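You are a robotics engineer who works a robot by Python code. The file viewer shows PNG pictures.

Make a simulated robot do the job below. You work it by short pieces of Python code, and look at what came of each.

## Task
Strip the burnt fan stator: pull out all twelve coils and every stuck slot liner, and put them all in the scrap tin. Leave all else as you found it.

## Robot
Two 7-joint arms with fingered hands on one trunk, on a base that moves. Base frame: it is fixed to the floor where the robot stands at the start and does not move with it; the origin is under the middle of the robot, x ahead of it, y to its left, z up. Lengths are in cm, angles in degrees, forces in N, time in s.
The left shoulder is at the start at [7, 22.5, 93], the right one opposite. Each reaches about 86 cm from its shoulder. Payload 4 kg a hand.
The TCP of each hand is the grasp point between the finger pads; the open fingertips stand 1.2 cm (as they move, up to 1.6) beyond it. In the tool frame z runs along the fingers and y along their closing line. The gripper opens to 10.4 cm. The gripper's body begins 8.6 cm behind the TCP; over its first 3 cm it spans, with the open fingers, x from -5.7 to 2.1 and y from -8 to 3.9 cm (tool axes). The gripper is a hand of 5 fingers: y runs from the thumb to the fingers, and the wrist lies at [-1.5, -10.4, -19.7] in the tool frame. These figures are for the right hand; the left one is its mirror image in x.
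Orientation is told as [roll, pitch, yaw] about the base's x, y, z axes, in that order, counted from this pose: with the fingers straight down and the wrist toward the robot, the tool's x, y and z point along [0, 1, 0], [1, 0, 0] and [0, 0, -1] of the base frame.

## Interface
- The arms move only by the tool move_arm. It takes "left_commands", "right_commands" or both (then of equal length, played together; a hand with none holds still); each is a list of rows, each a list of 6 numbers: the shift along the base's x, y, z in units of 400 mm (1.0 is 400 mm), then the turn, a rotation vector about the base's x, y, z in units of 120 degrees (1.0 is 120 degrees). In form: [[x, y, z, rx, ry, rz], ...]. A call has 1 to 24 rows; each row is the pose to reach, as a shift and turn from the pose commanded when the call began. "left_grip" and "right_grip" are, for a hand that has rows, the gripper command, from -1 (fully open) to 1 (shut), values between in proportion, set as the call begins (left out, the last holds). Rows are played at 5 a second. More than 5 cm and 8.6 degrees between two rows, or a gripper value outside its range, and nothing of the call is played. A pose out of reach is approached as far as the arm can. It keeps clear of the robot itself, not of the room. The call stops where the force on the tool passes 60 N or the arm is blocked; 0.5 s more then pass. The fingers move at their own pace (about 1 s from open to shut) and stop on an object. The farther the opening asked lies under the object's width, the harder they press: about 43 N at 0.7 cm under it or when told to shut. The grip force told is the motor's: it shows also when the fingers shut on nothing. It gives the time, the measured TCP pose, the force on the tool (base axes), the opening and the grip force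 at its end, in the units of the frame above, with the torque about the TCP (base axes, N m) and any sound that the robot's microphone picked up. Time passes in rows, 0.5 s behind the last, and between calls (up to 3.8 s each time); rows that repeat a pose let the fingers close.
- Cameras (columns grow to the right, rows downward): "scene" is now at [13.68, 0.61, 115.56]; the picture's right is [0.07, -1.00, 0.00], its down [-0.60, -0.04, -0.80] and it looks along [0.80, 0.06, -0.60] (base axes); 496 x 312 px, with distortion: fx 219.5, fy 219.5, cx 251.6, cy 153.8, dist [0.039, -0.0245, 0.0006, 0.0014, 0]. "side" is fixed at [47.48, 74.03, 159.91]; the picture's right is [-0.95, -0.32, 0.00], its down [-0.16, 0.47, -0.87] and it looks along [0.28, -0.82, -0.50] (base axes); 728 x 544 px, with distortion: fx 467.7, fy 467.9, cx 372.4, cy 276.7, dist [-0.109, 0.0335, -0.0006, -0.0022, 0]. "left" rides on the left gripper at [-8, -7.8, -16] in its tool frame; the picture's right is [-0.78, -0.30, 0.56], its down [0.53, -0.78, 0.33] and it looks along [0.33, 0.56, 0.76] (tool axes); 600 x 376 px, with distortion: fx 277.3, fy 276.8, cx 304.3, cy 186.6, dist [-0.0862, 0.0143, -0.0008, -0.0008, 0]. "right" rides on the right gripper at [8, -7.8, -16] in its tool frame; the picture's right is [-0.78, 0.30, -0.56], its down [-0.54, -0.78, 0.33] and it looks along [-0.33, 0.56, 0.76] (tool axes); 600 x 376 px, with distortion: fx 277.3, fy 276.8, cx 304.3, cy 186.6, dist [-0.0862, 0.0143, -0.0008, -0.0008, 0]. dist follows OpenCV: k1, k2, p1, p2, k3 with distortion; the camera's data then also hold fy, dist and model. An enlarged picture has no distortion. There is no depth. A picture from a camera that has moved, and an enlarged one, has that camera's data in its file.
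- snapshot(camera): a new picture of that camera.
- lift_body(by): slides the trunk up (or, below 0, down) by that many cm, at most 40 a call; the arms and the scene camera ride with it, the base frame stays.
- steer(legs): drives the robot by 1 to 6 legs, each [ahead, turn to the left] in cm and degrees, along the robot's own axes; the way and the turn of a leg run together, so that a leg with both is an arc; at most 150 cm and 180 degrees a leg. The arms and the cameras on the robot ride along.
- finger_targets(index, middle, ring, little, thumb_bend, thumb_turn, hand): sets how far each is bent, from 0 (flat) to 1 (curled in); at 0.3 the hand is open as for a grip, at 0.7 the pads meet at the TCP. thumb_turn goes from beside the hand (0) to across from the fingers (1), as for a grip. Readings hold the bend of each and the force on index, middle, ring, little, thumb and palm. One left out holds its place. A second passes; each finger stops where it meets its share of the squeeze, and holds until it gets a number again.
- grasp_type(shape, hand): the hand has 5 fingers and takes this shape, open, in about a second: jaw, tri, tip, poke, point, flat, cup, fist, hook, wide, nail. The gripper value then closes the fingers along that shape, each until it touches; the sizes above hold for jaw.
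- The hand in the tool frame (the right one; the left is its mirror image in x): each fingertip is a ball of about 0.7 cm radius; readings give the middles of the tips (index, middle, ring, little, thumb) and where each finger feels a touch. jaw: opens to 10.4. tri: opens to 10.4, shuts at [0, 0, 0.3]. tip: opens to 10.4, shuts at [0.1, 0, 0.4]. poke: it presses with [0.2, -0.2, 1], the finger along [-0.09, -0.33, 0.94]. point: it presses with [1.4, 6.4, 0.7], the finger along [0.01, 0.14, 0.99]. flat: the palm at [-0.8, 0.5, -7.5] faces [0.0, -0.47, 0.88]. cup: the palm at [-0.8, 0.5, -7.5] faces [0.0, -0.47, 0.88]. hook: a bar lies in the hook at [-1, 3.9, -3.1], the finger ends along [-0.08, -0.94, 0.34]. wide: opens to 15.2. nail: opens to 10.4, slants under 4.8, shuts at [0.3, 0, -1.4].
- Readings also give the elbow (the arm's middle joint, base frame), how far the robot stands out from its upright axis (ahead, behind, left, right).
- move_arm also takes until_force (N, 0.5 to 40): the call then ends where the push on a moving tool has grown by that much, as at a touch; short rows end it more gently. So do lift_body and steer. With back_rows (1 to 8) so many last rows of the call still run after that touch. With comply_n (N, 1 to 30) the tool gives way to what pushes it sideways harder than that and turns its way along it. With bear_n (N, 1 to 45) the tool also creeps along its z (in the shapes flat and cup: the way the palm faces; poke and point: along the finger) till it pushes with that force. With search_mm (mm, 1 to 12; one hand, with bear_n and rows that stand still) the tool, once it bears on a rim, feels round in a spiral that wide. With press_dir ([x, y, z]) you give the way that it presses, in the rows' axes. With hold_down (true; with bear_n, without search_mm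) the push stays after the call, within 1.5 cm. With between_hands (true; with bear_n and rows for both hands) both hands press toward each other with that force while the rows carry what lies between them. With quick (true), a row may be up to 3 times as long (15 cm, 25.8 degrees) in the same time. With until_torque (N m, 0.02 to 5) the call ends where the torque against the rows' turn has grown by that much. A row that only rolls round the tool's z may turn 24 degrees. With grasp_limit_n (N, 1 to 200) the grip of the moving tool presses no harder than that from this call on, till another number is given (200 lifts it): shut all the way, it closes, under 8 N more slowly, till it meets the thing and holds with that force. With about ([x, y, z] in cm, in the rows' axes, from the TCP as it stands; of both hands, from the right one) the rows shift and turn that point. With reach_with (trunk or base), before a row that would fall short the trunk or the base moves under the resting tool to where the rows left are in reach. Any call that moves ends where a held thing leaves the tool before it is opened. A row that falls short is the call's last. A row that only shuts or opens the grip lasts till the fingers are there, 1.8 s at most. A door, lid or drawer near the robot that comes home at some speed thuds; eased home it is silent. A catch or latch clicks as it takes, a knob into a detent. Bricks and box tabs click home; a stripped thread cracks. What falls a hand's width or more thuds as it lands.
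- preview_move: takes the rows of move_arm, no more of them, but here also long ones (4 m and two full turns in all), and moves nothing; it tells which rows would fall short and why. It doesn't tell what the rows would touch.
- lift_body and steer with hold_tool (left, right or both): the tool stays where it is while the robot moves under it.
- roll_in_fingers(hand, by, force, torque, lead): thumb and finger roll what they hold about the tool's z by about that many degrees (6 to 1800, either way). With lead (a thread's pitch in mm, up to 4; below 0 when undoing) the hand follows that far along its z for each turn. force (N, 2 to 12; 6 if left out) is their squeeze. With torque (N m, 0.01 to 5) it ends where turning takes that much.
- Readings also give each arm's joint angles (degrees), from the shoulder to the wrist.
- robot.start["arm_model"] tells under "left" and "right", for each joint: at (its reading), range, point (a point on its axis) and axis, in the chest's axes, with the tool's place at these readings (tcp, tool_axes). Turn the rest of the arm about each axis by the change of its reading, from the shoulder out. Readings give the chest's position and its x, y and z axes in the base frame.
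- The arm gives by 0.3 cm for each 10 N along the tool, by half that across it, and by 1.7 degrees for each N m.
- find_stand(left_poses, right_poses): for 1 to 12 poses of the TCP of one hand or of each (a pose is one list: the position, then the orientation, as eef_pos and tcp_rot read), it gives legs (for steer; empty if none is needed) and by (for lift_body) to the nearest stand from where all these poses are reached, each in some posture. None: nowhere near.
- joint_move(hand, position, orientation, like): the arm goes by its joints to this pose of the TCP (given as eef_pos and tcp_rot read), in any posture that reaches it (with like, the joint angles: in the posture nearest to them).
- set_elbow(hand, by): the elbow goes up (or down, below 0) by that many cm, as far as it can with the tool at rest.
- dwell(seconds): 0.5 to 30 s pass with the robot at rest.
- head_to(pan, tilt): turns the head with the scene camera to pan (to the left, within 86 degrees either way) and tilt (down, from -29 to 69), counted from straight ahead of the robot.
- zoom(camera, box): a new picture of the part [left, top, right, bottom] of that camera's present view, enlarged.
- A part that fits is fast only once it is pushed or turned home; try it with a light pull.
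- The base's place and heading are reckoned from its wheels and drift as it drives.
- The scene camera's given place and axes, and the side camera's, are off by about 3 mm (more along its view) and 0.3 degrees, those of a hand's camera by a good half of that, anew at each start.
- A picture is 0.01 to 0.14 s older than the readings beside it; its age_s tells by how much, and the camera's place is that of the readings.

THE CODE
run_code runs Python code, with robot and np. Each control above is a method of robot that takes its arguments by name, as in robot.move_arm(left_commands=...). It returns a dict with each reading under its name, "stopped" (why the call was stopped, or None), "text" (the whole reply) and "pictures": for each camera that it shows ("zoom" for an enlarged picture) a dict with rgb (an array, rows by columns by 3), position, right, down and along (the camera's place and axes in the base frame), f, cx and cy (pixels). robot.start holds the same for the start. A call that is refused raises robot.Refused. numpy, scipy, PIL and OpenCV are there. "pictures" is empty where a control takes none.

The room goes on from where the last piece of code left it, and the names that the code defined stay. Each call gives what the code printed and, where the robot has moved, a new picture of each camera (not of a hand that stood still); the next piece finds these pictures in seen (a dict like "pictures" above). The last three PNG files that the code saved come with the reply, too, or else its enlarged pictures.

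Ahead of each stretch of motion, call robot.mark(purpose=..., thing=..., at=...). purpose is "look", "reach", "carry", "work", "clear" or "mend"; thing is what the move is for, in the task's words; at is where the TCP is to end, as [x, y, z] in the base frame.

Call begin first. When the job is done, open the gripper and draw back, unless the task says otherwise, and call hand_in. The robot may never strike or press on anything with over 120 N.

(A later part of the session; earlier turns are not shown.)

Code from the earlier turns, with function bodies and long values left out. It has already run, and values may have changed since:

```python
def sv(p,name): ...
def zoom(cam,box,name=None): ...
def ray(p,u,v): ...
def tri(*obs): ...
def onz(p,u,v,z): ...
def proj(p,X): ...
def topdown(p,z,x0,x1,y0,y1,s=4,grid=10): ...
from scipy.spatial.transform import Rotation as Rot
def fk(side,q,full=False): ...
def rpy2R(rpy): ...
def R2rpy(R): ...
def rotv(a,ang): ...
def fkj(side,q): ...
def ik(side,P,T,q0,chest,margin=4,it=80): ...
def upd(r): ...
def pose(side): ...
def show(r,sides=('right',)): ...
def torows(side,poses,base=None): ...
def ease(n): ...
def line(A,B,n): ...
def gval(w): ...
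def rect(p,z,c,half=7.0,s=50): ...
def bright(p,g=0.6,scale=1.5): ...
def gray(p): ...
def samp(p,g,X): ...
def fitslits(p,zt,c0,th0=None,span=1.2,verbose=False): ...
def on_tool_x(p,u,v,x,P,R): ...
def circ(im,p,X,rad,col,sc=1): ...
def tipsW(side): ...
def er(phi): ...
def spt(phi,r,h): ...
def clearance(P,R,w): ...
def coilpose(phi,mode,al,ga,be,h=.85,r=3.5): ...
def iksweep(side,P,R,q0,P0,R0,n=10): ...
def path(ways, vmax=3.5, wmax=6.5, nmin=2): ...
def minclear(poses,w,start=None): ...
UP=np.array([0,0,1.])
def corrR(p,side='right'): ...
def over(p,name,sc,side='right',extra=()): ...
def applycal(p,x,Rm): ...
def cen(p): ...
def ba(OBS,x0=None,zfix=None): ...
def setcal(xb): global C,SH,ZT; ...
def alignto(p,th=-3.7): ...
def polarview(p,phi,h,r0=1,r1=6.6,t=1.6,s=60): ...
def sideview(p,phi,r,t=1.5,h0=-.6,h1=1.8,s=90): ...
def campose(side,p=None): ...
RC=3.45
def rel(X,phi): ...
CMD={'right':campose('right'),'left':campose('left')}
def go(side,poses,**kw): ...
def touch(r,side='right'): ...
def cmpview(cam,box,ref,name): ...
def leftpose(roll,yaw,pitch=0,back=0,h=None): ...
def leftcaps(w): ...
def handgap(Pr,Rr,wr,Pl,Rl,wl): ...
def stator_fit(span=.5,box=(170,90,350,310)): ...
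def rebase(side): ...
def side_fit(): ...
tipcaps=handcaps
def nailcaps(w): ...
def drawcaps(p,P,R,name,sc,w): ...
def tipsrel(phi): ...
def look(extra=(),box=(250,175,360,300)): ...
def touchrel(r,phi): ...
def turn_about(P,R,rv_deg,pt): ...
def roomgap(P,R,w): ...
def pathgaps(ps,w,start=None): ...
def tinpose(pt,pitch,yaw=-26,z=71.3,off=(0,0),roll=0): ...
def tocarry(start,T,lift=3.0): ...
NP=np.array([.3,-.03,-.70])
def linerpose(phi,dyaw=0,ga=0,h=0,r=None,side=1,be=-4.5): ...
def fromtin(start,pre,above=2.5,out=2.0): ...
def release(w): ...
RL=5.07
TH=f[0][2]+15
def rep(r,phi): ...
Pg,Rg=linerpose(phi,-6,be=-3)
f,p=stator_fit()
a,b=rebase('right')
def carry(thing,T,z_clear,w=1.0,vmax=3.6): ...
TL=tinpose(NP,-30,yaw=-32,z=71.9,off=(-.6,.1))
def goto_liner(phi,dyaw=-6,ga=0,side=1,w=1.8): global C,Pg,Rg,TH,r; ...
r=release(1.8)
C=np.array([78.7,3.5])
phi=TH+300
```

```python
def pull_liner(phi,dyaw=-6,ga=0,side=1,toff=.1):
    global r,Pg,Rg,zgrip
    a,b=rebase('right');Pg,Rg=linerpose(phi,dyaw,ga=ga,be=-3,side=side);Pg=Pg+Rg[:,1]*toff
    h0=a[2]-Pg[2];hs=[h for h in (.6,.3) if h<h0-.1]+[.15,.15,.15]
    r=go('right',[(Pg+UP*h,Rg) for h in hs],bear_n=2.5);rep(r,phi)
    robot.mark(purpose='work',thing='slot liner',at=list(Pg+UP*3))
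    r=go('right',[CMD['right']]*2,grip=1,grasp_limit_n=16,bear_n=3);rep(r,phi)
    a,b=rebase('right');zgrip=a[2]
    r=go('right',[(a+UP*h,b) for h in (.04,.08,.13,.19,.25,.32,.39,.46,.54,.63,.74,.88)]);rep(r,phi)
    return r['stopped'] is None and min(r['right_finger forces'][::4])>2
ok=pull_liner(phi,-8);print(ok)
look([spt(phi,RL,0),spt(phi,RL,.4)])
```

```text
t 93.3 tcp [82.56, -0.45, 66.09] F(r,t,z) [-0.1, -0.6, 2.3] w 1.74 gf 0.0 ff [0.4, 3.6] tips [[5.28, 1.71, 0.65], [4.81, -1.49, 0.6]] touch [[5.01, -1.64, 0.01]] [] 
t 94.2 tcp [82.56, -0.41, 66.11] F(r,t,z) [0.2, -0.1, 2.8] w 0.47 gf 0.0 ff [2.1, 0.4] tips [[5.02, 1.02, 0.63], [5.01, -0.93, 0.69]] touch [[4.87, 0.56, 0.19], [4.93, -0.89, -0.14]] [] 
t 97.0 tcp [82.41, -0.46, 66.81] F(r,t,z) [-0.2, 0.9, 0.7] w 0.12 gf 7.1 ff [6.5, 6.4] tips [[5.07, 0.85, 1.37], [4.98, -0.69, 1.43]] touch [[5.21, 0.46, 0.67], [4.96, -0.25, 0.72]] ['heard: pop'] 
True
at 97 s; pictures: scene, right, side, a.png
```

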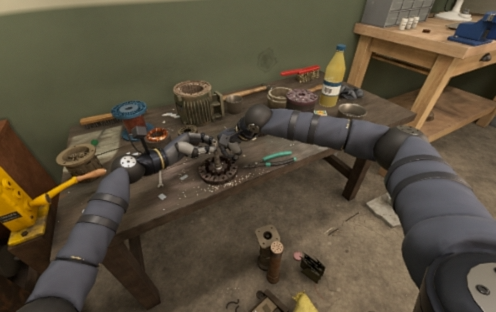

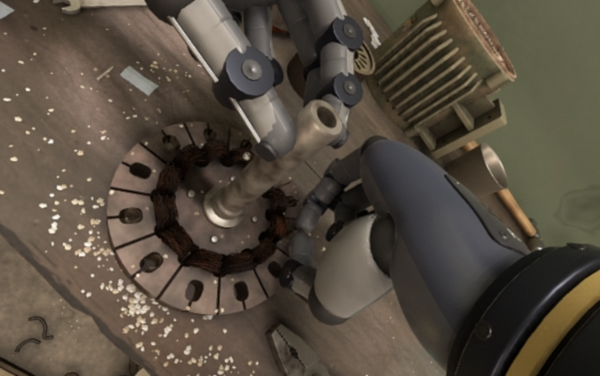

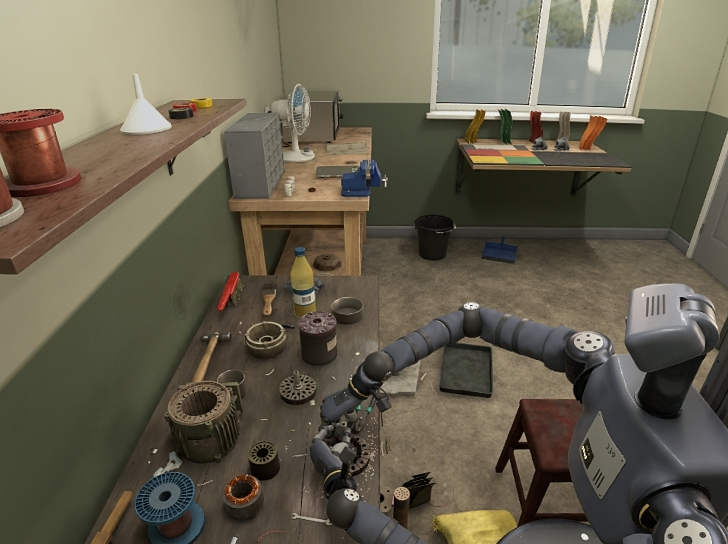

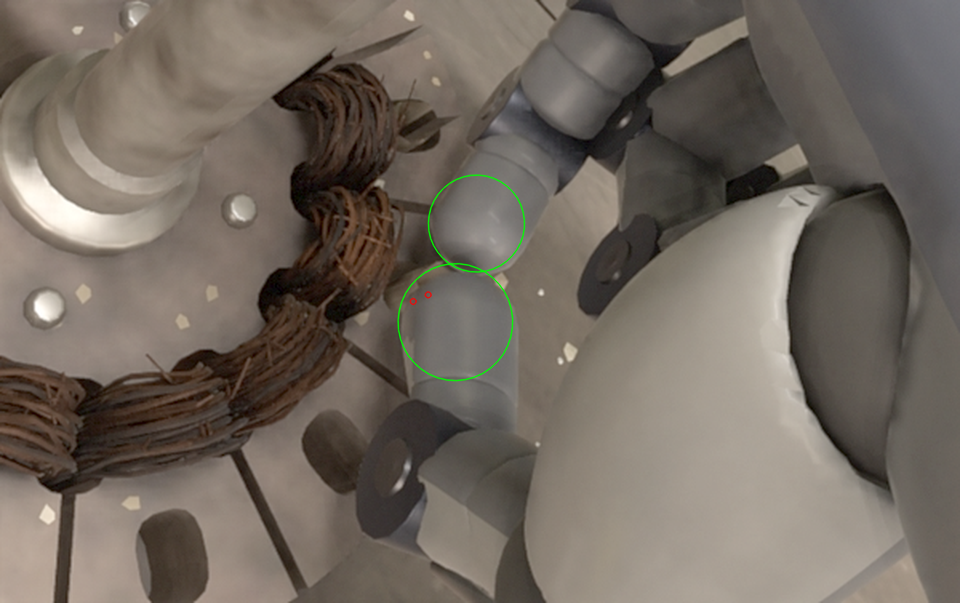

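```python
r=carry('slot liner',TL,zgrip+2.8)
if r is not None and r['stopped'] is None and min(r['right_finger forces'][::4])>2:
    r=release(1.8);rebase('right')
bright(zoom('right',[190,180,330,320])).save('b.png')
C=np.array([78.68,3.48])
for ph,dy,ga in ((TH+330,-10,0),(TH+330,-20,0),(TH+330,-10,15),(TH+180,8,0),(TH+180,8,15),(TH+180,12,25)):
    P,R=linerpose(ph,dy,ga=ga,be=-3)
    ps=path(fromtin(CMD['right'],(P+UP*.8,R)),vmax=4)
    print(round(ph),dy,ga,len(ps),pathgaps(ps,1.8),handgap(P,R,1.8,*CMD['left'],1),robot.preview_move(right_commands=torows('right',ps[:24],CMD['right']))['text'][:160])
```

```text
3 17 {'motor': 5.5, 'bottle': 8.8, 'st2': 7.7, 'tin': 1.0, 'table': 1.7, 'shaft': 2.4, 'left': 1.4}
t 102.2 stopped None
  right [99.69, -54.43, 71.37] [0.0, -30.0, -32.1] F [0.3, -0.4, 0.5] w 0.03 gf 7.3 ff [6.8, 0.0, 0.0, 0.0, 6.7, 0.0]
['right_touch: [[0.44, 0.33, -0.76], -, -, -, [0.29, -0.43, -0.67]]']
t 103.7 stopped None
  right [99.71, -54.4, 71.41] [0.0, -30.0, -32.1] F [1.0, -0.9, 0.3] w 1.88 gf 0.0 ff [0.1, 0.0, 0.1, 0.0, 0.0, 0.1]
['left_mean force: [0.01, 2.92, 21.41]', 'right_mean force: [0.25, -0.07, -0.1]']
344 -10 0 19 {'motor': 5.5, 'bottle': 9.1, 'st2': 6.6, 'tin': 0.9, 'table': 1.4, 'shaft': 2.4, 'left': -0.2} -0.02 right hand would fall short: row 13, 14, 15, 16, 17, 18, 19 (row 13: joint 7 at its end (1 is at the shoulder); short by 3.4 cm and 7.0 degrees; another posture
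344 -20 0 19 {'motor': 5.5, 'bottle': 9.1, 'st2': 6.6, 'tin': 0.9, 'table': 1.4, 'shaft': 2.3, 'left': 0.1} 0.29 right hand would fall short: row 14, 15, 16, 17, 18, 19 (row 14: joint 7 at its end (1 is at the shoulder); short by 0.6 cm and 1.0 degrees; another posture of 
344 -10 15 20 {'motor': 5.5, 'bottle': 9.1, 'st2': 5.2, 'tin': 0.9, 'table': 1.4, 'shaft': 3.7, 'left': 1.4} 1.86 right hand would fall short: row 12, 13, 14, 15, 16, 17, 18, 19, 20 (row 12: joint 7 at its end (1 is at the shoulder); short by 2.1 cm and 5.0 degrees; another
194 8 0 20 {'motor': 5.8, 'bottle': 9.1, 'st2': 14.5, 'tin': 0.9, 'table': 1.4, 'shaft': 2.2, 'left': 0.7} 0.75 every row is in reach
right fingertips at the last pose, as now bent (base frame): [[74.2, 0.7, 68.3], [72.2, 2.3, 71.6], [70.6, 2.0, 72.5], [69.4, 1.7, 73.2], 
194 8 15 20 {'motor': 5.9, 'bottle': 9.1, 'st2': 14.8, 'tin': 0.9, 'table': 1.4, 'shaft': 3.8, 'left': 2.5} 2.9 every row is in reach
right fingertips at the last pose, as now bent (base frame): [[74.0, 0.6, 68.3], [71.3, 1.9, 71.1], [69.6, 1.5, 71.6], [68.2, 1.2, 71.9], 
194 12 25 20 {'motor': 6.0, 'bottle': 9.1, 'st2': 14.9, 'tin': 0.9, 'table': 1.3, 'shaft': 3.8, 'left': 3.9} 4.37 every row is in reach
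right fingertips at the last pose, as now bent (base frame): [[74.1, 0.6, 68.2], [70.8, 1.5, 70.7], [69.1, 0.9, 70.8], [67.7, 0.5, 70.9],
at 104 s; pictures: scene, right, side, b.png
```

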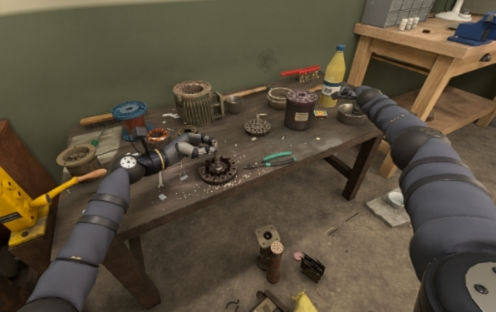

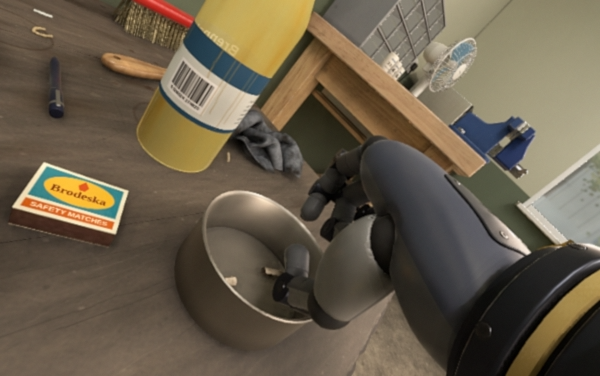

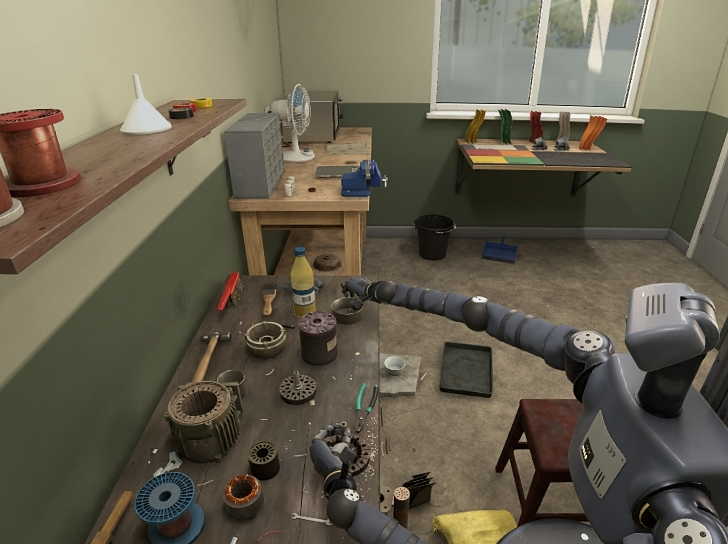

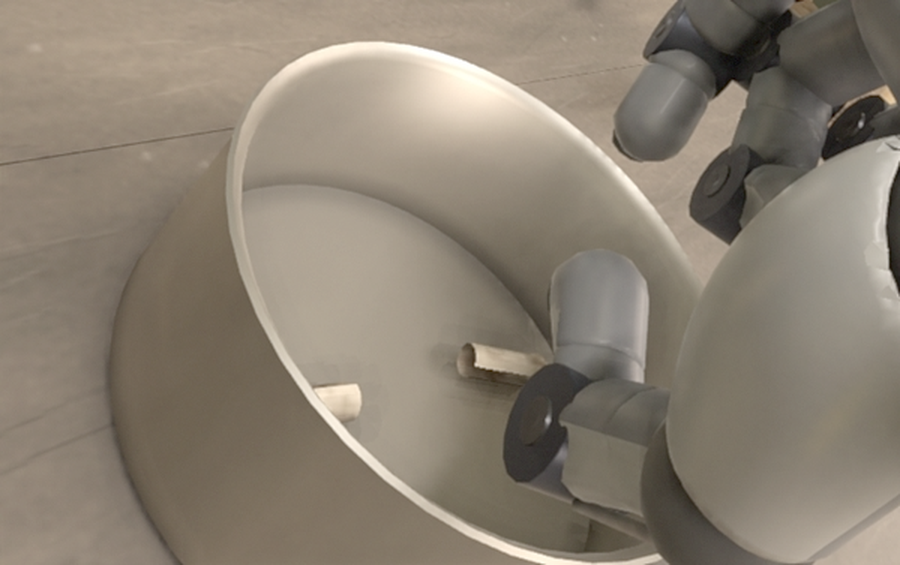

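```python
def to_side(start,R,pt=(79,-9,75)):
    a,b=start;mid=lambda s:Rot.from_rotvec(Rot.from_matrix(R@b.T).as_rotvec()*s).as_matrix()@b
    return [start,(a+[-5,4.5,2.4],mid(.06)),(np.array([84,-28,75.5]),mid(.55)),(np.array(pt,float),R)]
phi=TH+210
Pg,Rg,yaw=coilpose(phi,'i',21,24,2,h=.85,r=RC)
ps=path(to_side(CMD['right'],Rg,(77.5,-5,73.5)),vmax=4);print(len(ps),pathgaps(ps,1.8))
robot.mark(purpose='reach',thing='coil',at=list(Pg))
r=go('right',ps,grip=gval(5));show(r)
r=upd(robot.grasp_type(shape='tip',hand='right'));handcaps=tipcaps
ps=path([CMD['right'],(Pg+[-.3,-2.6,4.2],Rg),(Pg+[0,-.5,2.6],Rg),(Pg+UP*1.5,Rg)],vmax=1.3);print(len(ps),pathgaps(ps,2.0),[round(clearance(p,t,10.4)[0],1) for p,t in ps])
```

```text
16 {'motor': 4.5, 'bottle': 9.1, 'st2': 10.5, 'tin': 0.9, 'table': 4.4, 'shaft': 6.2, 'left': 7.2}
t 107.9 stopped None
  right [77.5, -5.28, 73.54] [24.3, 2.0, 22.5] F [0.7, 0.6, 0.2] w 4.98 gf 0.1 ff [0.1, 0.1, 0.0, 0.0, 0.1, 0.0]
7 {'motor': 19.6, 'bottle': 46.3, 'st2': 12.0, 'tin': 41.2, 'table': 2.2, 'shaft': 0.2, 'left': 0.7} [np.float64(5.1), np.float64(4.0), np.float64(2.8), np.float64(1.9), np.float64(1.6), np.float64(1.5), np.float64(1.5)]
at 109 s; pictures: scene, right, side
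```

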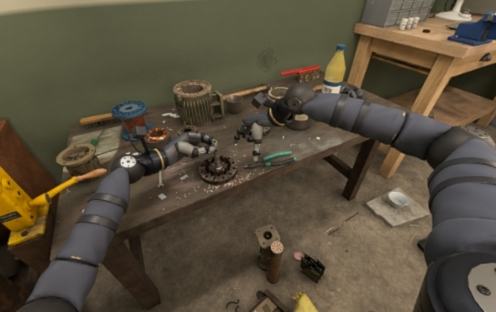

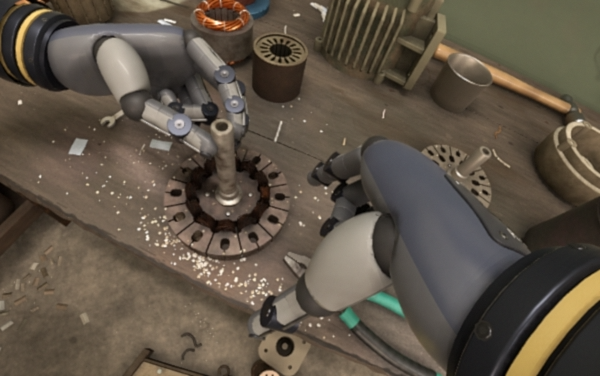

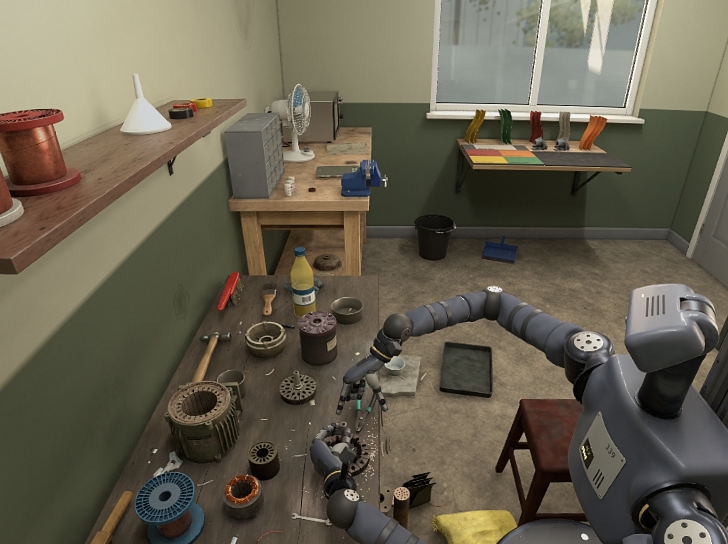

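```python
f,p=stator_fit(box=(150,130,310,280));print(f);C=f[0][:2].copy();TH=f[0][2]+15;phi=TH+210
Pg,Rg,yaw=coilpose(phi,'i',21,24,2,h=.85,r=RC);rebase('right')
ps=path([CMD['right'],(Pg+[-.3,-2.6,4.0],Rg),(Pg+[0,-.6,2.4],Rg),(Pg+[0,-.15,1.4],Rg)],vmax=1.1)
print([[round(clearance(p,t,w)[0],1) for w in (2,4,6)] for p,t in ps])
r=go('right',ps+[ps[-1]],grip=gval(1.9));rep(r,phi)
f,p=stator_fit();print(f);C=f[0][:2].copy();TH=f[0][2]+15;phi=TH+210;print(tipsrel(phi))
look([spt(phi,RC,1.1)])
```

```text
(array([78.536,  3.563, -1.446]), 11, 0.003)
[[np.float64(5.8), np.float64(5.4), np.float64(5.2)], [np.float64(5.0), np.float64(4.6), np.float64(4.3)], [np.float64(4.0), np.float64(3.6), np.float64(3.3)], [np.float64(3.0), np.float64(2.6), np.float64(2.3)], [np.float64(1.9), np.float64(1.6), np.float64(1.3)], [np.float64(1.0), np.float64(0.7), np.float64(0.5)], [np.float64(0.6), np.float64(0.2), np.float64(0.1)], [np.float64(0.3), np.float64(-0.0), np.float64(-0.1)]]
t 113.5 tcp [76.27, 1.06, 69.35] F(r,t,z) [-0.1, -1.0, -0.1] w 1.7 gf 0.1 ff [0.0, 0.0] tips [[1.62, 0.58, 2.19], [4.71, -0.61, 2.35]] touch None [] 
(array([78.793,  3.607, -1.374]), 5, 0.002)
[[1.83, 0.44, 2.19], [4.93, -0.76, 2.35]]
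at 113 s; pictures: scene, right, side, a.png
```

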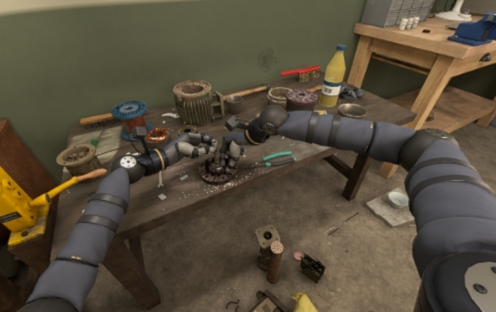

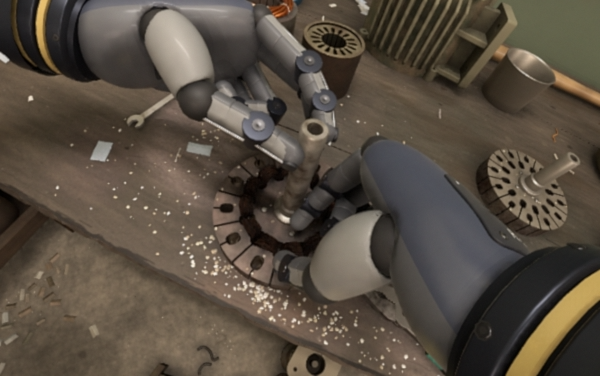

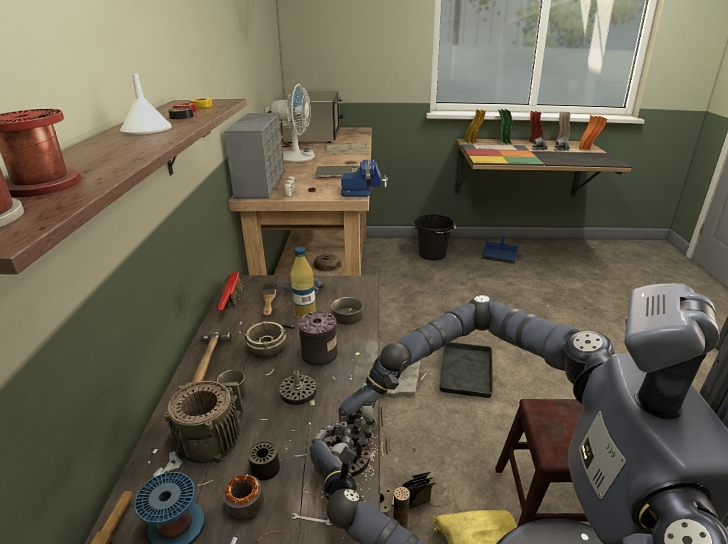

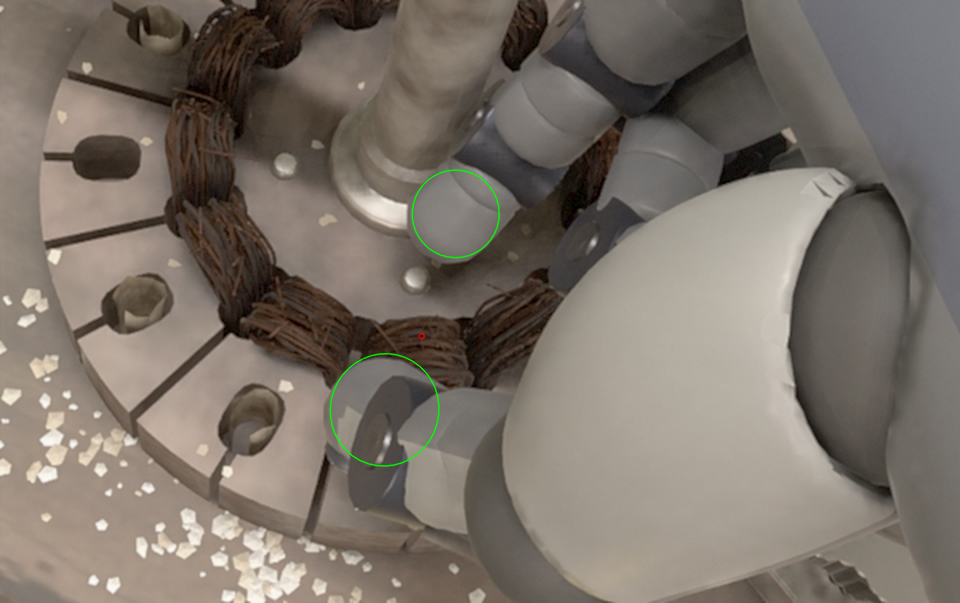

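```python
print(stator_fit()[0],campose('right')[0].round(2))
f,p=stator_fit();print(f,campose('right')[0].round(2));C=f[0][:2].copy()
RC=3.5;rebase('right')
Pg,Rg,yaw=coilpose(phi,'i',21,24,2,h=.8,r=RC)
r=go('right',[(Pg+UP*h,Rg) for h in (1.1,.7,.4,.3,.3,.3)],bear_n=4,press_dir=[0,0,-1]);rep(r,phi)
f,p=stator_fit();print(f);C=f[0][:2].copy();print(tipsrel(phi))
robot.mark(purpose='work',thing='coil',at=list(Pg+UP*2.6))
r=go('right',[CMD['right']]*3,grip=1,grasp_limit_n=22,bear_n=4,press_dir=[0,0,-1]);rep(r,phi)
f,p=stator_fit();print(f)
look([spt(phi,RC,1.1)])
bright(zoom('left',[255,290,335,350]),scale=1.7).save('b.png')
bright(zoom('side',[345,436,372,462]),scale=1.3).save('c.png')
```

```text
(array([78.8  ,  3.609, -1.33 ]), 6, 0.004) [76.34  1.3  69.38]
(array([78.793,  3.606, -1.384]), 5, 0.002) [76.34  1.3  69.38]
t 115.0 tcp [76.4, 0.81, 68.06] F(r,t,z) [-0.1, 0.5, 6.3] w 1.65 gf 0.0 ff [6.3, 0.0] tips [[2.14, 0.64, 0.96], [5.15, -0.49, 1.13]] touch [[2.16, 0.8, 0.21]] [] 
(array([78.732,  3.524, -1.377]), 6, 0.003)
[[2.04, 0.62, 0.96], [5.05, -0.5, 1.13]]
t 116.7 tcp [76.29, 0.94, 68.02] F(r,t,z) [-0.7, -1.0, 3.8] w 0.1 gf 22.3 ff [33.1, 22.7] tips [[2.8, 0.01, 0.88], [4.49, -0.13, 0.91]] touch [[3.0, 0.07, 0.76], [4.07, -0.23, 1.05]] [] 
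(array([78.633,  3.502, -1.287]), 6, 0.003)
at 117 s; pictures: scene, right, side, a.png, b.png, c.png
```

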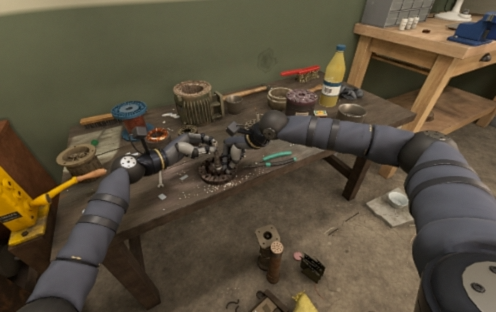

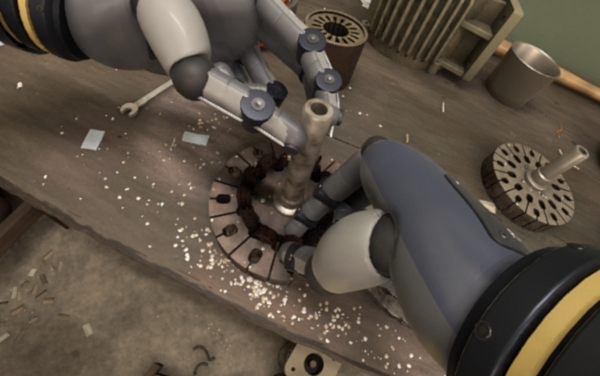

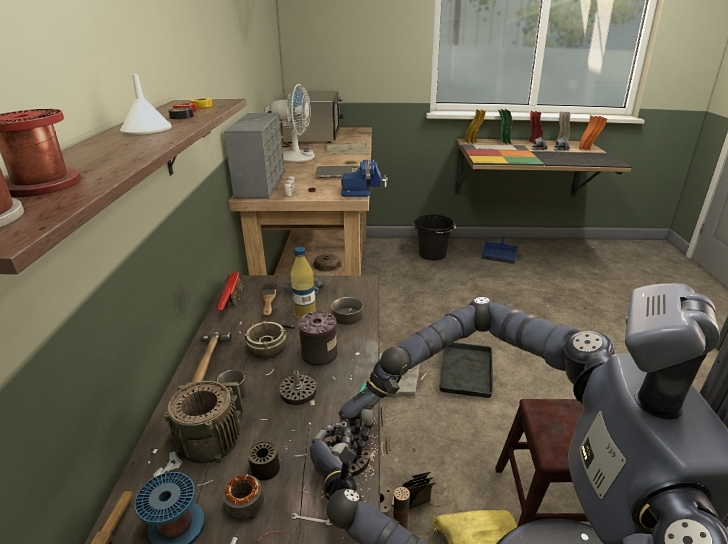

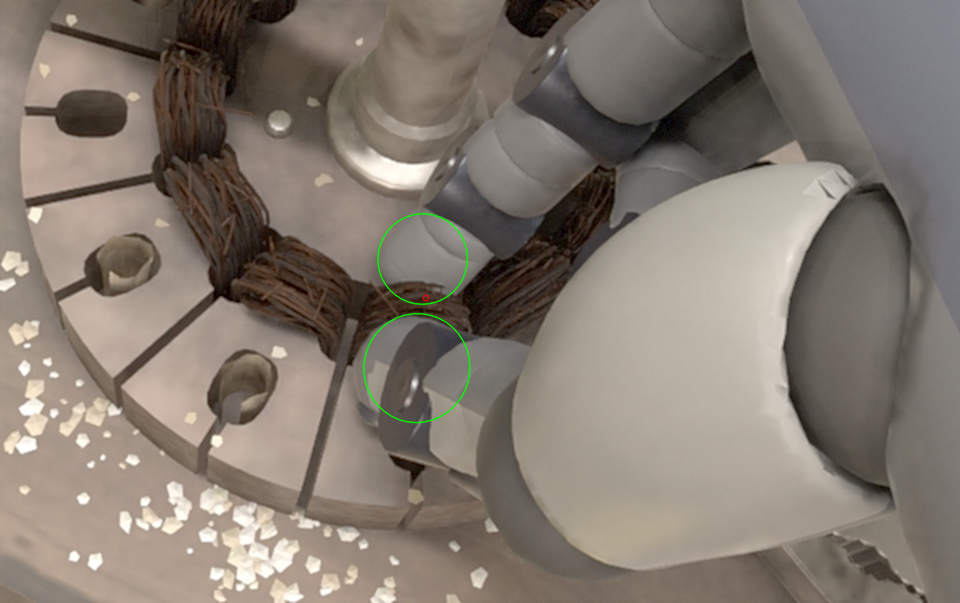

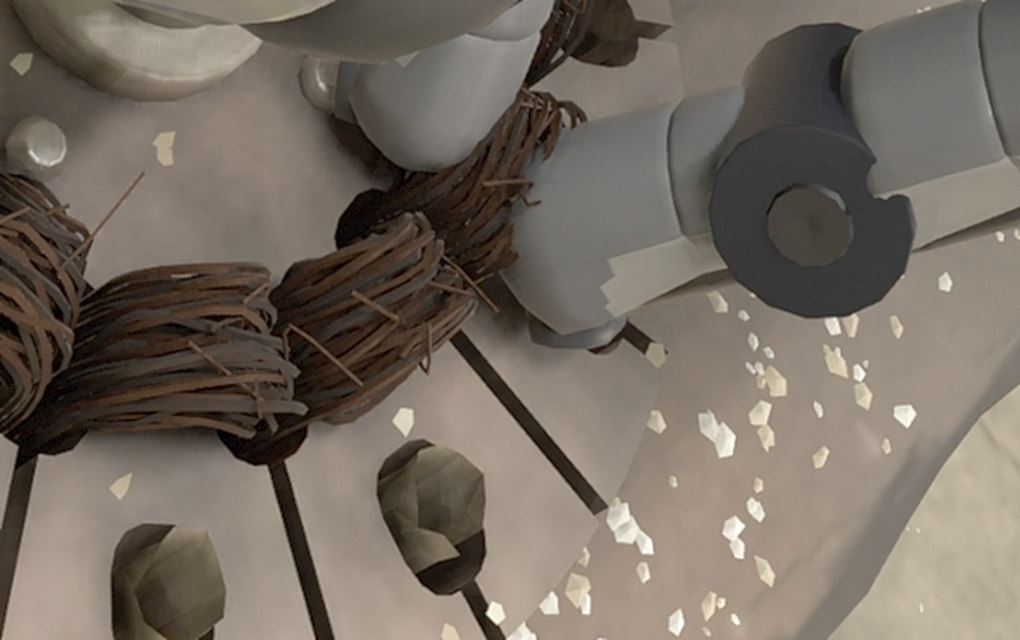

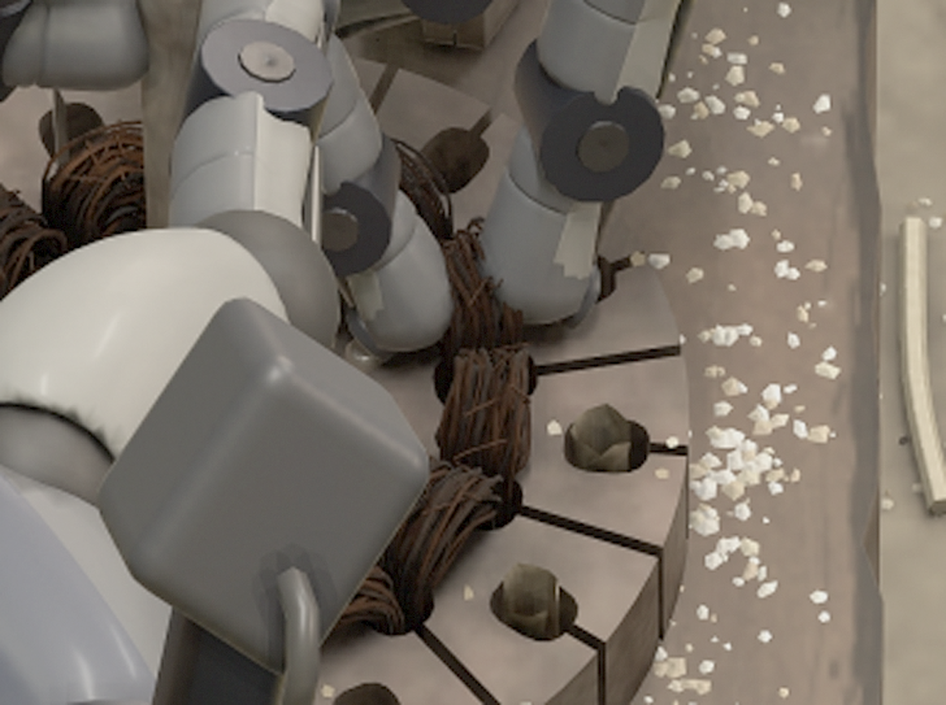

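```python
C=f[0][:2].copy();a,b=rebase('right')
for hs in ((.3,.6),(.85,1.1),(1.3,1.5),(1.7,1.9)):
    r=go('right',[(a+UP*h,b) for h in hs]);rep(r,phi);print('   left',r['left_wrist_force'],r['left_eef_pos'])
    if r['stopped'] or 'heard' in r['text']:break
    bright(zoom('side',[345,436,372,462]),scale=1.3).save('c.png')
look([spt(phi,RC,1.1)])
bright(zoom('left',[255,290,335,350]),scale=1.7).save('b.png')
```

```text
t 117.6 tcp [76.32, 0.76, 68.17] F(r,t,z) [0.7, 0.2, -5.1] w 0.0 gf 16.4 ff [10.4, 11.2] tips [[2.61, 0.05, 0.96], [4.39, -0.23, 1.04]] touch [[2.97, 0.08, 0.98], [3.82, -0.21, 1.05]] [] 
   left [-1.4, 4.1, 22.3] [78.75, 4.08, 74.72]
t 118.5 tcp [76.35, 0.88, 68.22] F(r,t,z) [-0.9, -2.2, -12.8] w 0.0 gf 21.6 ff [20.6, 19.8] tips [[2.5, 0.15, 1.12], [4.34, -0.1, 1.2]] touch [[2.88, 0.25, 1.13], [3.82, -0.07, 1.16]] [] 
   left [-2.7, 2.5, 23.1] [78.77, 4.09, 74.67]
t 119.7 tcp [76.45, 0.89, 69.49] F(r,t,z) [-0.0, -0.9, 0.7] w 0.0 gf 22.6 ff [0.0, 0.0] tips [[3.17, -0.02, 2.8], [3.91, 0.34, 2.6]] touch None [] stopped in row 2 (right hand): the held thing left the tool; the commanded pose is now the measured one
   left [-0.4, 4.2, 20.9] [78.77, 3.89, 74.74]
at 120 s; pictures: scene, right, side, c.png, a.png, b.png
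```

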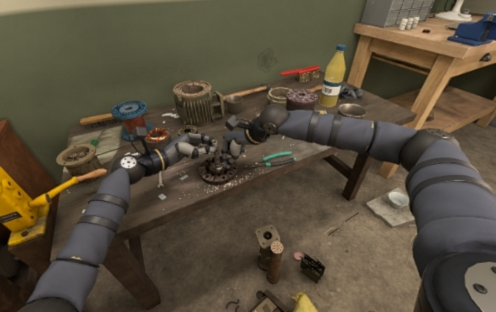

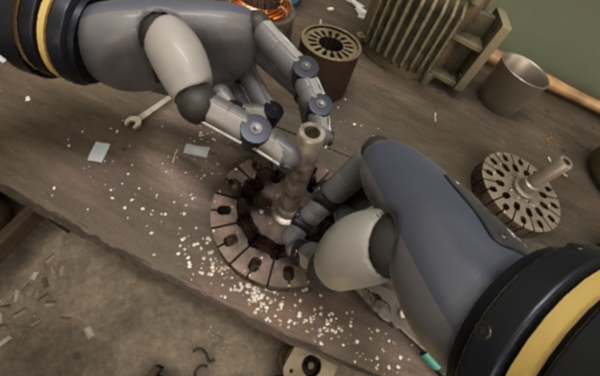

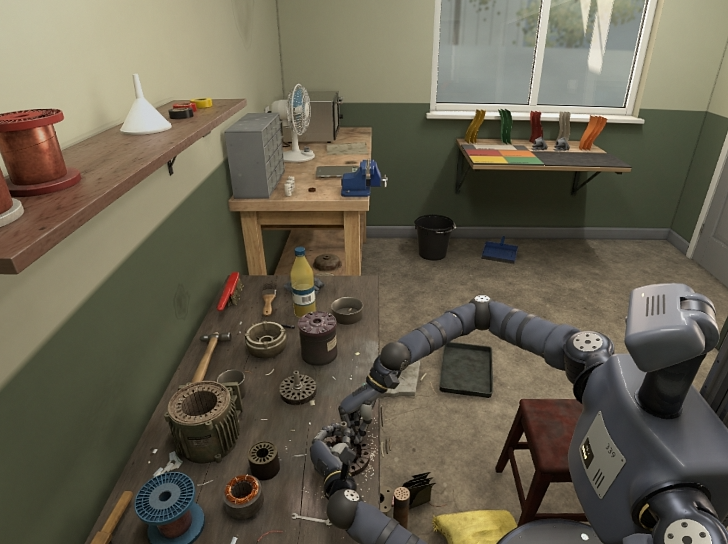

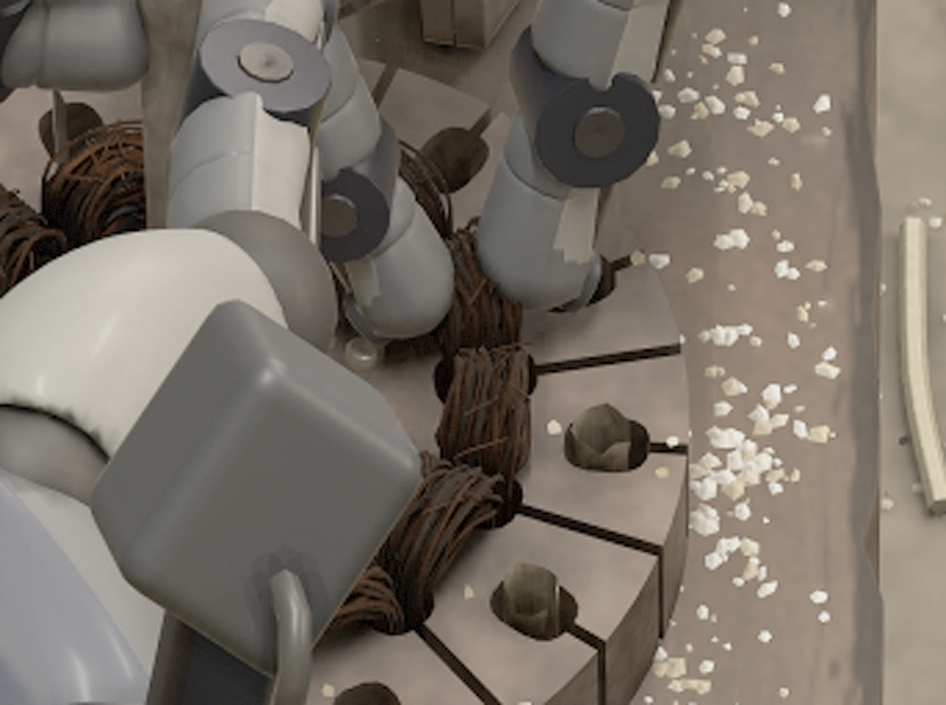

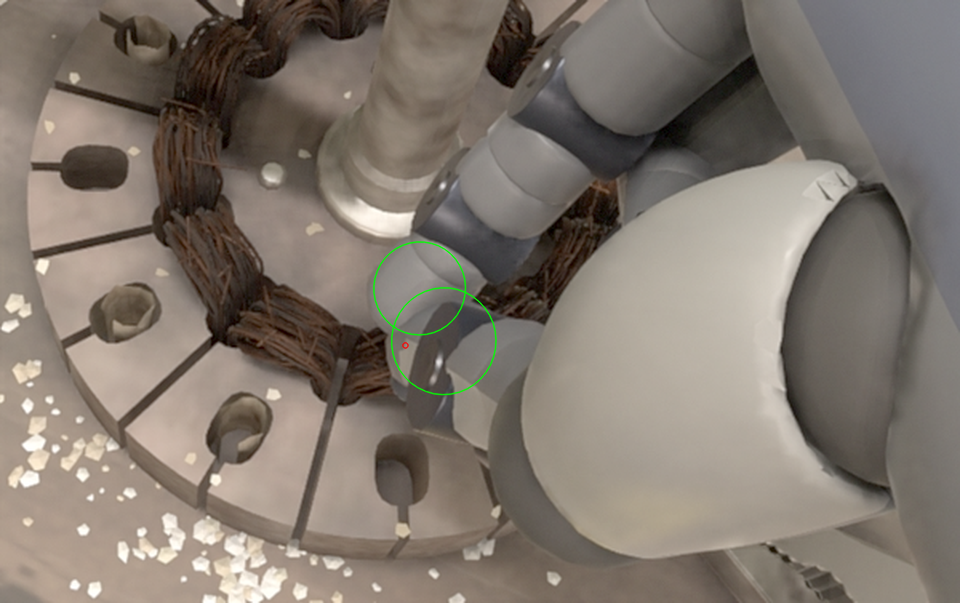

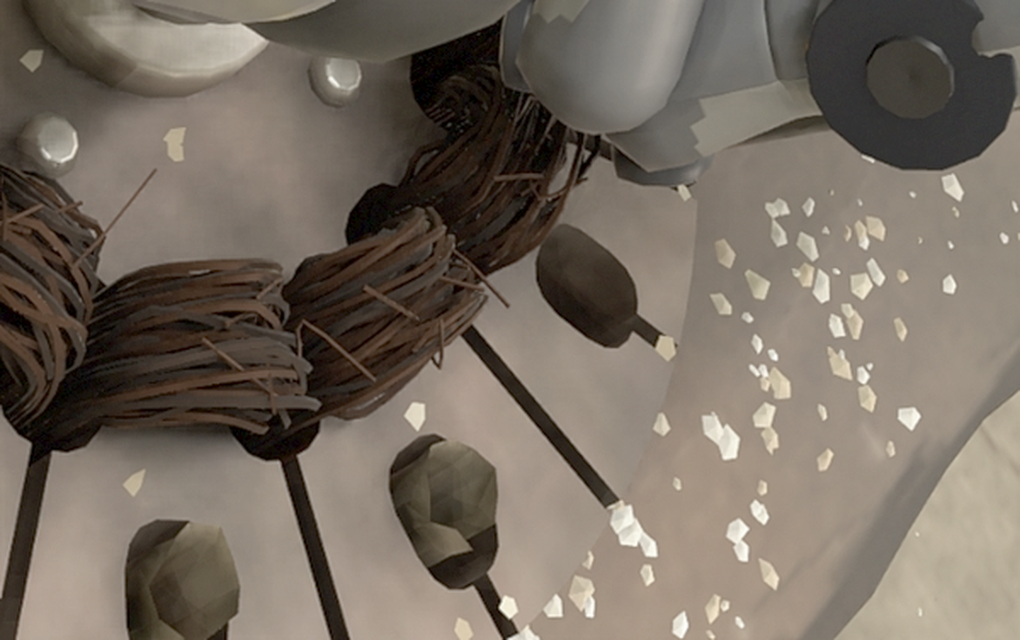

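```python
a,b=rebase('right');rebase('left')
robot.mark(purpose='mend',thing='coil',at=list(Pg))
r=go('right',[(Pg+UP*1.5,Rg)]*3,grip=gval(1.9));rep(r,phi)
robot.mark(purpose='work',thing='burnt fan stator',at=list(CMD['left'][0]))
r=go('left',[CMD['left']]*3,bear_n=30,press_dir=[0,0,-1],hold_down=True);show(r,('left',))
f,p=stator_fit();print(f,side_fit());C=f[0][:2].copy();TH=f[0][2]+15;phi=TH+210;print(tipsrel(phi))
rebase('right')
Pg,Rg,yaw=coilpose(phi,'i',21,24,0,h=.8,r=RC)
robot.mark(purpose='mend',thing='coil',at=list(Pg))
r=go('right',[(Pg+UP*h,Rg) for h in (1.1,.7,.4,.3,.3,.3)],bear_n=4,press_dir=[0,0,-1]);rep(r,phi)
f,p=stator_fit();print(f);C=f[0][:2].copy();print(tipsrel(phi))
```

```text
t 120.8 tcp [76.41, 0.9, 69.12] F(r,t,z) [0.0, 0.2, 0.2] w 1.69 gf 0.1 ff [0.0, 0.1] tips [[1.61, 0.7, 1.88], [4.79, -0.43, 2.13]] touch None [] 
t 121.8 stopped None
  left [78.83, 4.03, 74.37] [-76.3, -1.3, -5.0] F [-0.6, 5.1, 26.4] w 0.66 gf 43.1 ff [19.2, 20.2, 0.1, 0.0, 38.5, 0.0]
(array([78.767,  3.484, -1.33 ]), 5, 0.005) (array([78.69,  3.4 , -1.06]), 7)
[[1.63, 0.56, 1.97], [4.81, -0.57, 2.22]]
t 122.9 tcp [76.38, 0.71, 68.46] F(r,t,z) [1.0, 0.2, -0.1] w 1.82 gf 0.0 ff [0.0, 0.0] tips [[1.89, 0.76, 1.43], [5.14, -0.45, 1.52]] touch None [] stopped in row 3 (left hand): the held thing left the tool; the commanded pose is now the measured one
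(array([78.778,  3.116, -0.346]), 8, 0.003)
[[1.64, 0.49, 1.43], [4.89, -0.72, 1.52]]
at 123 s; pictures: scene, right, left, side, 479_zoom.png, 480_zoom.png, 487_zoom.png
```

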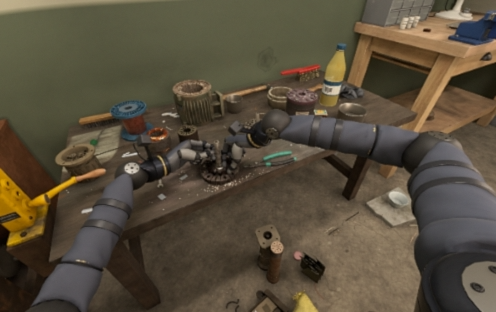

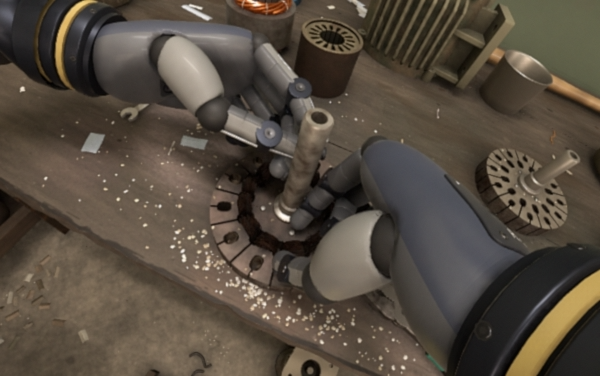

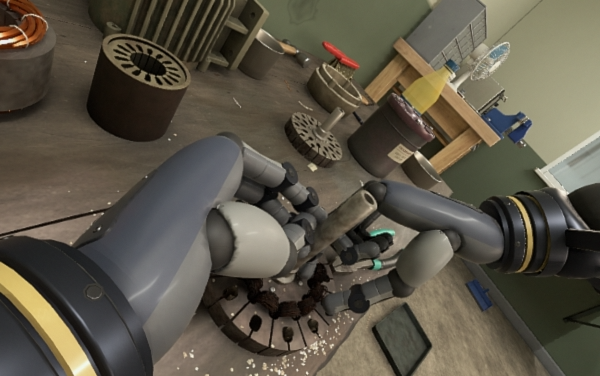

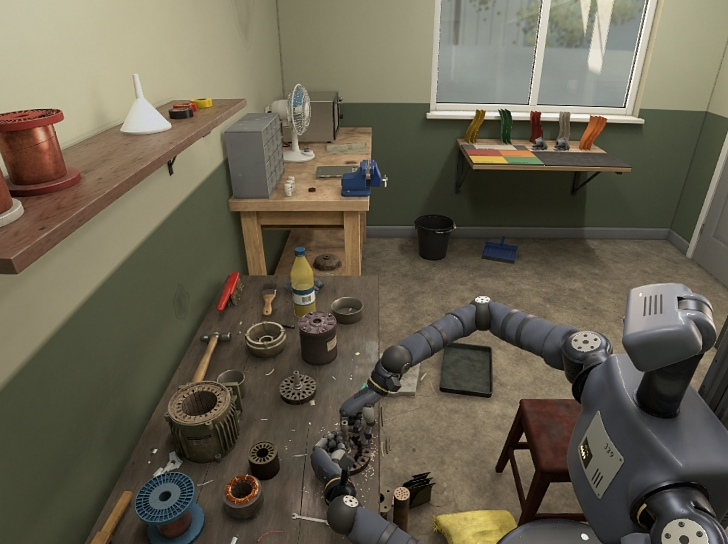

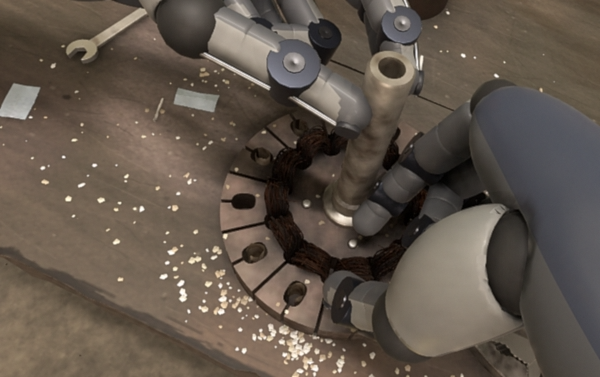

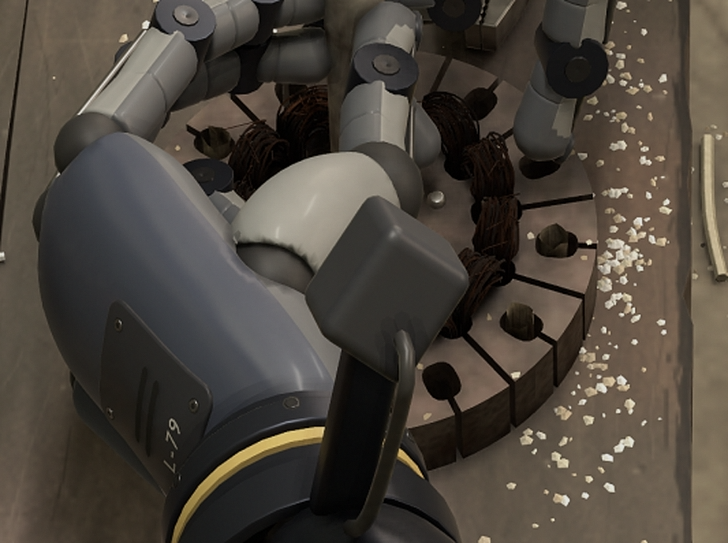

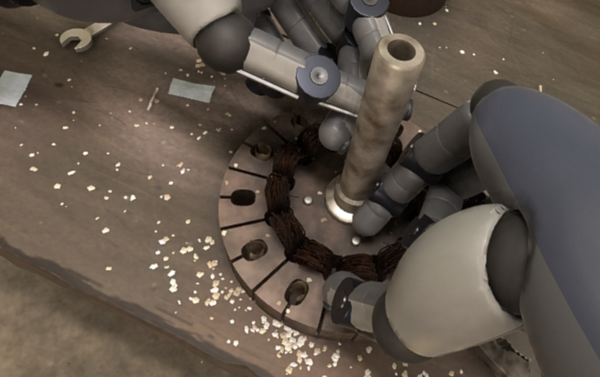

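```python
print(r['text'])
rebase('left');rebase('right')
bright(zoom('scene',[175,130,250,190]),scale=2).save('a.png')
bright(zoom('left',[240,150,400,330]),scale=1.5).save('b.png')
print(side_fit())
```

```text
t: 122.9
left_eef_pos: [78.91, 3.95, 72.11]
left_tcp_rot: [-75.2, 0.1, -5.3]
left_wrist_force: [1.9, 1.6, 1.2]
left_still pressing with: 30
left_ft_torque: [-0.02, 0.0, 0.04]
left_grip_width: 0.11
left_grip_force: 5.6
left_shape: tri
left_bend: [0.66, 0.74, 0.96, 0.97, 0.79, 1.0]
left_finger forces: [0.0, 0.0, 0.1, 0.0, 0.1, 0.0]
left_fingertips: [[-0.9, 1.17, 0.41], [1.02, -0.48, -0.23], [2.5, -0.72, -5.61], [3.77, -0.78, -6.25], [-0.15, 0.8, -0.41]]
left_joint angles: [51.1, -2.4, -38.1, 53.6, 93.5, -46.9, 13.6]
left_elbow: [39.85, 31.11, 73.42]
right_eef_pos: [76.38, 0.71, 68.46]
right_tcp_rot: [23.9, 0.5, 22.9]
right_wrist_force: [-0.6, -0.8, -0.1]
right_ft_torque: [-0.03, 0.01, 0.0]
right_grip_width: 1.82
right_grip_force: 0.0
right_shape: tip
right_bend: [0.62, 0.93, 0.95, 0.96, 0.63, 1.0]
right_finger forces: [0.0, 0.0, 0.0, 0.1, 0.0, 0.1]
right_fingertips: [[0.0, 1.65, 0.42], [-0.84, -0.34, -4.66], [-2.53, -0.66, -5.56], [-3.58, -0.8, -6.21], [0.01, -1.82, 0.35]]
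right_joint angles: [71.2, 57.6, -76.9, 100.1, -107.2, 46.6, -133.3]
right_elbow: [52.41, -37.52, 86.74]
right joints allow a turn about the tool's z of: [170.0, -20.0]
trunk travel left (down, up): [-42.2, 51.8]
robot x, y, heading: [13.72, 2.0, 17.2]
stands out: [70.0, 27.0, 30.8, 56.6]
chest position: [13.78, 2.13, 92.64]
chest axes: [[0.955, 0.2965, -0.0004], [-0.2965, 0.955, 0.0], [0.0004, 0.0002, 1.0]]
head pan, tilt: [-28.0, 40.0]
stops so far: 1
stopped in row 3 (left hand): the held thing left the tool; the commanded pose is now the measured one
(array([78.27,  2.99, -2.53]), 4)
at 123 s; pictures: a.png, b.png
```

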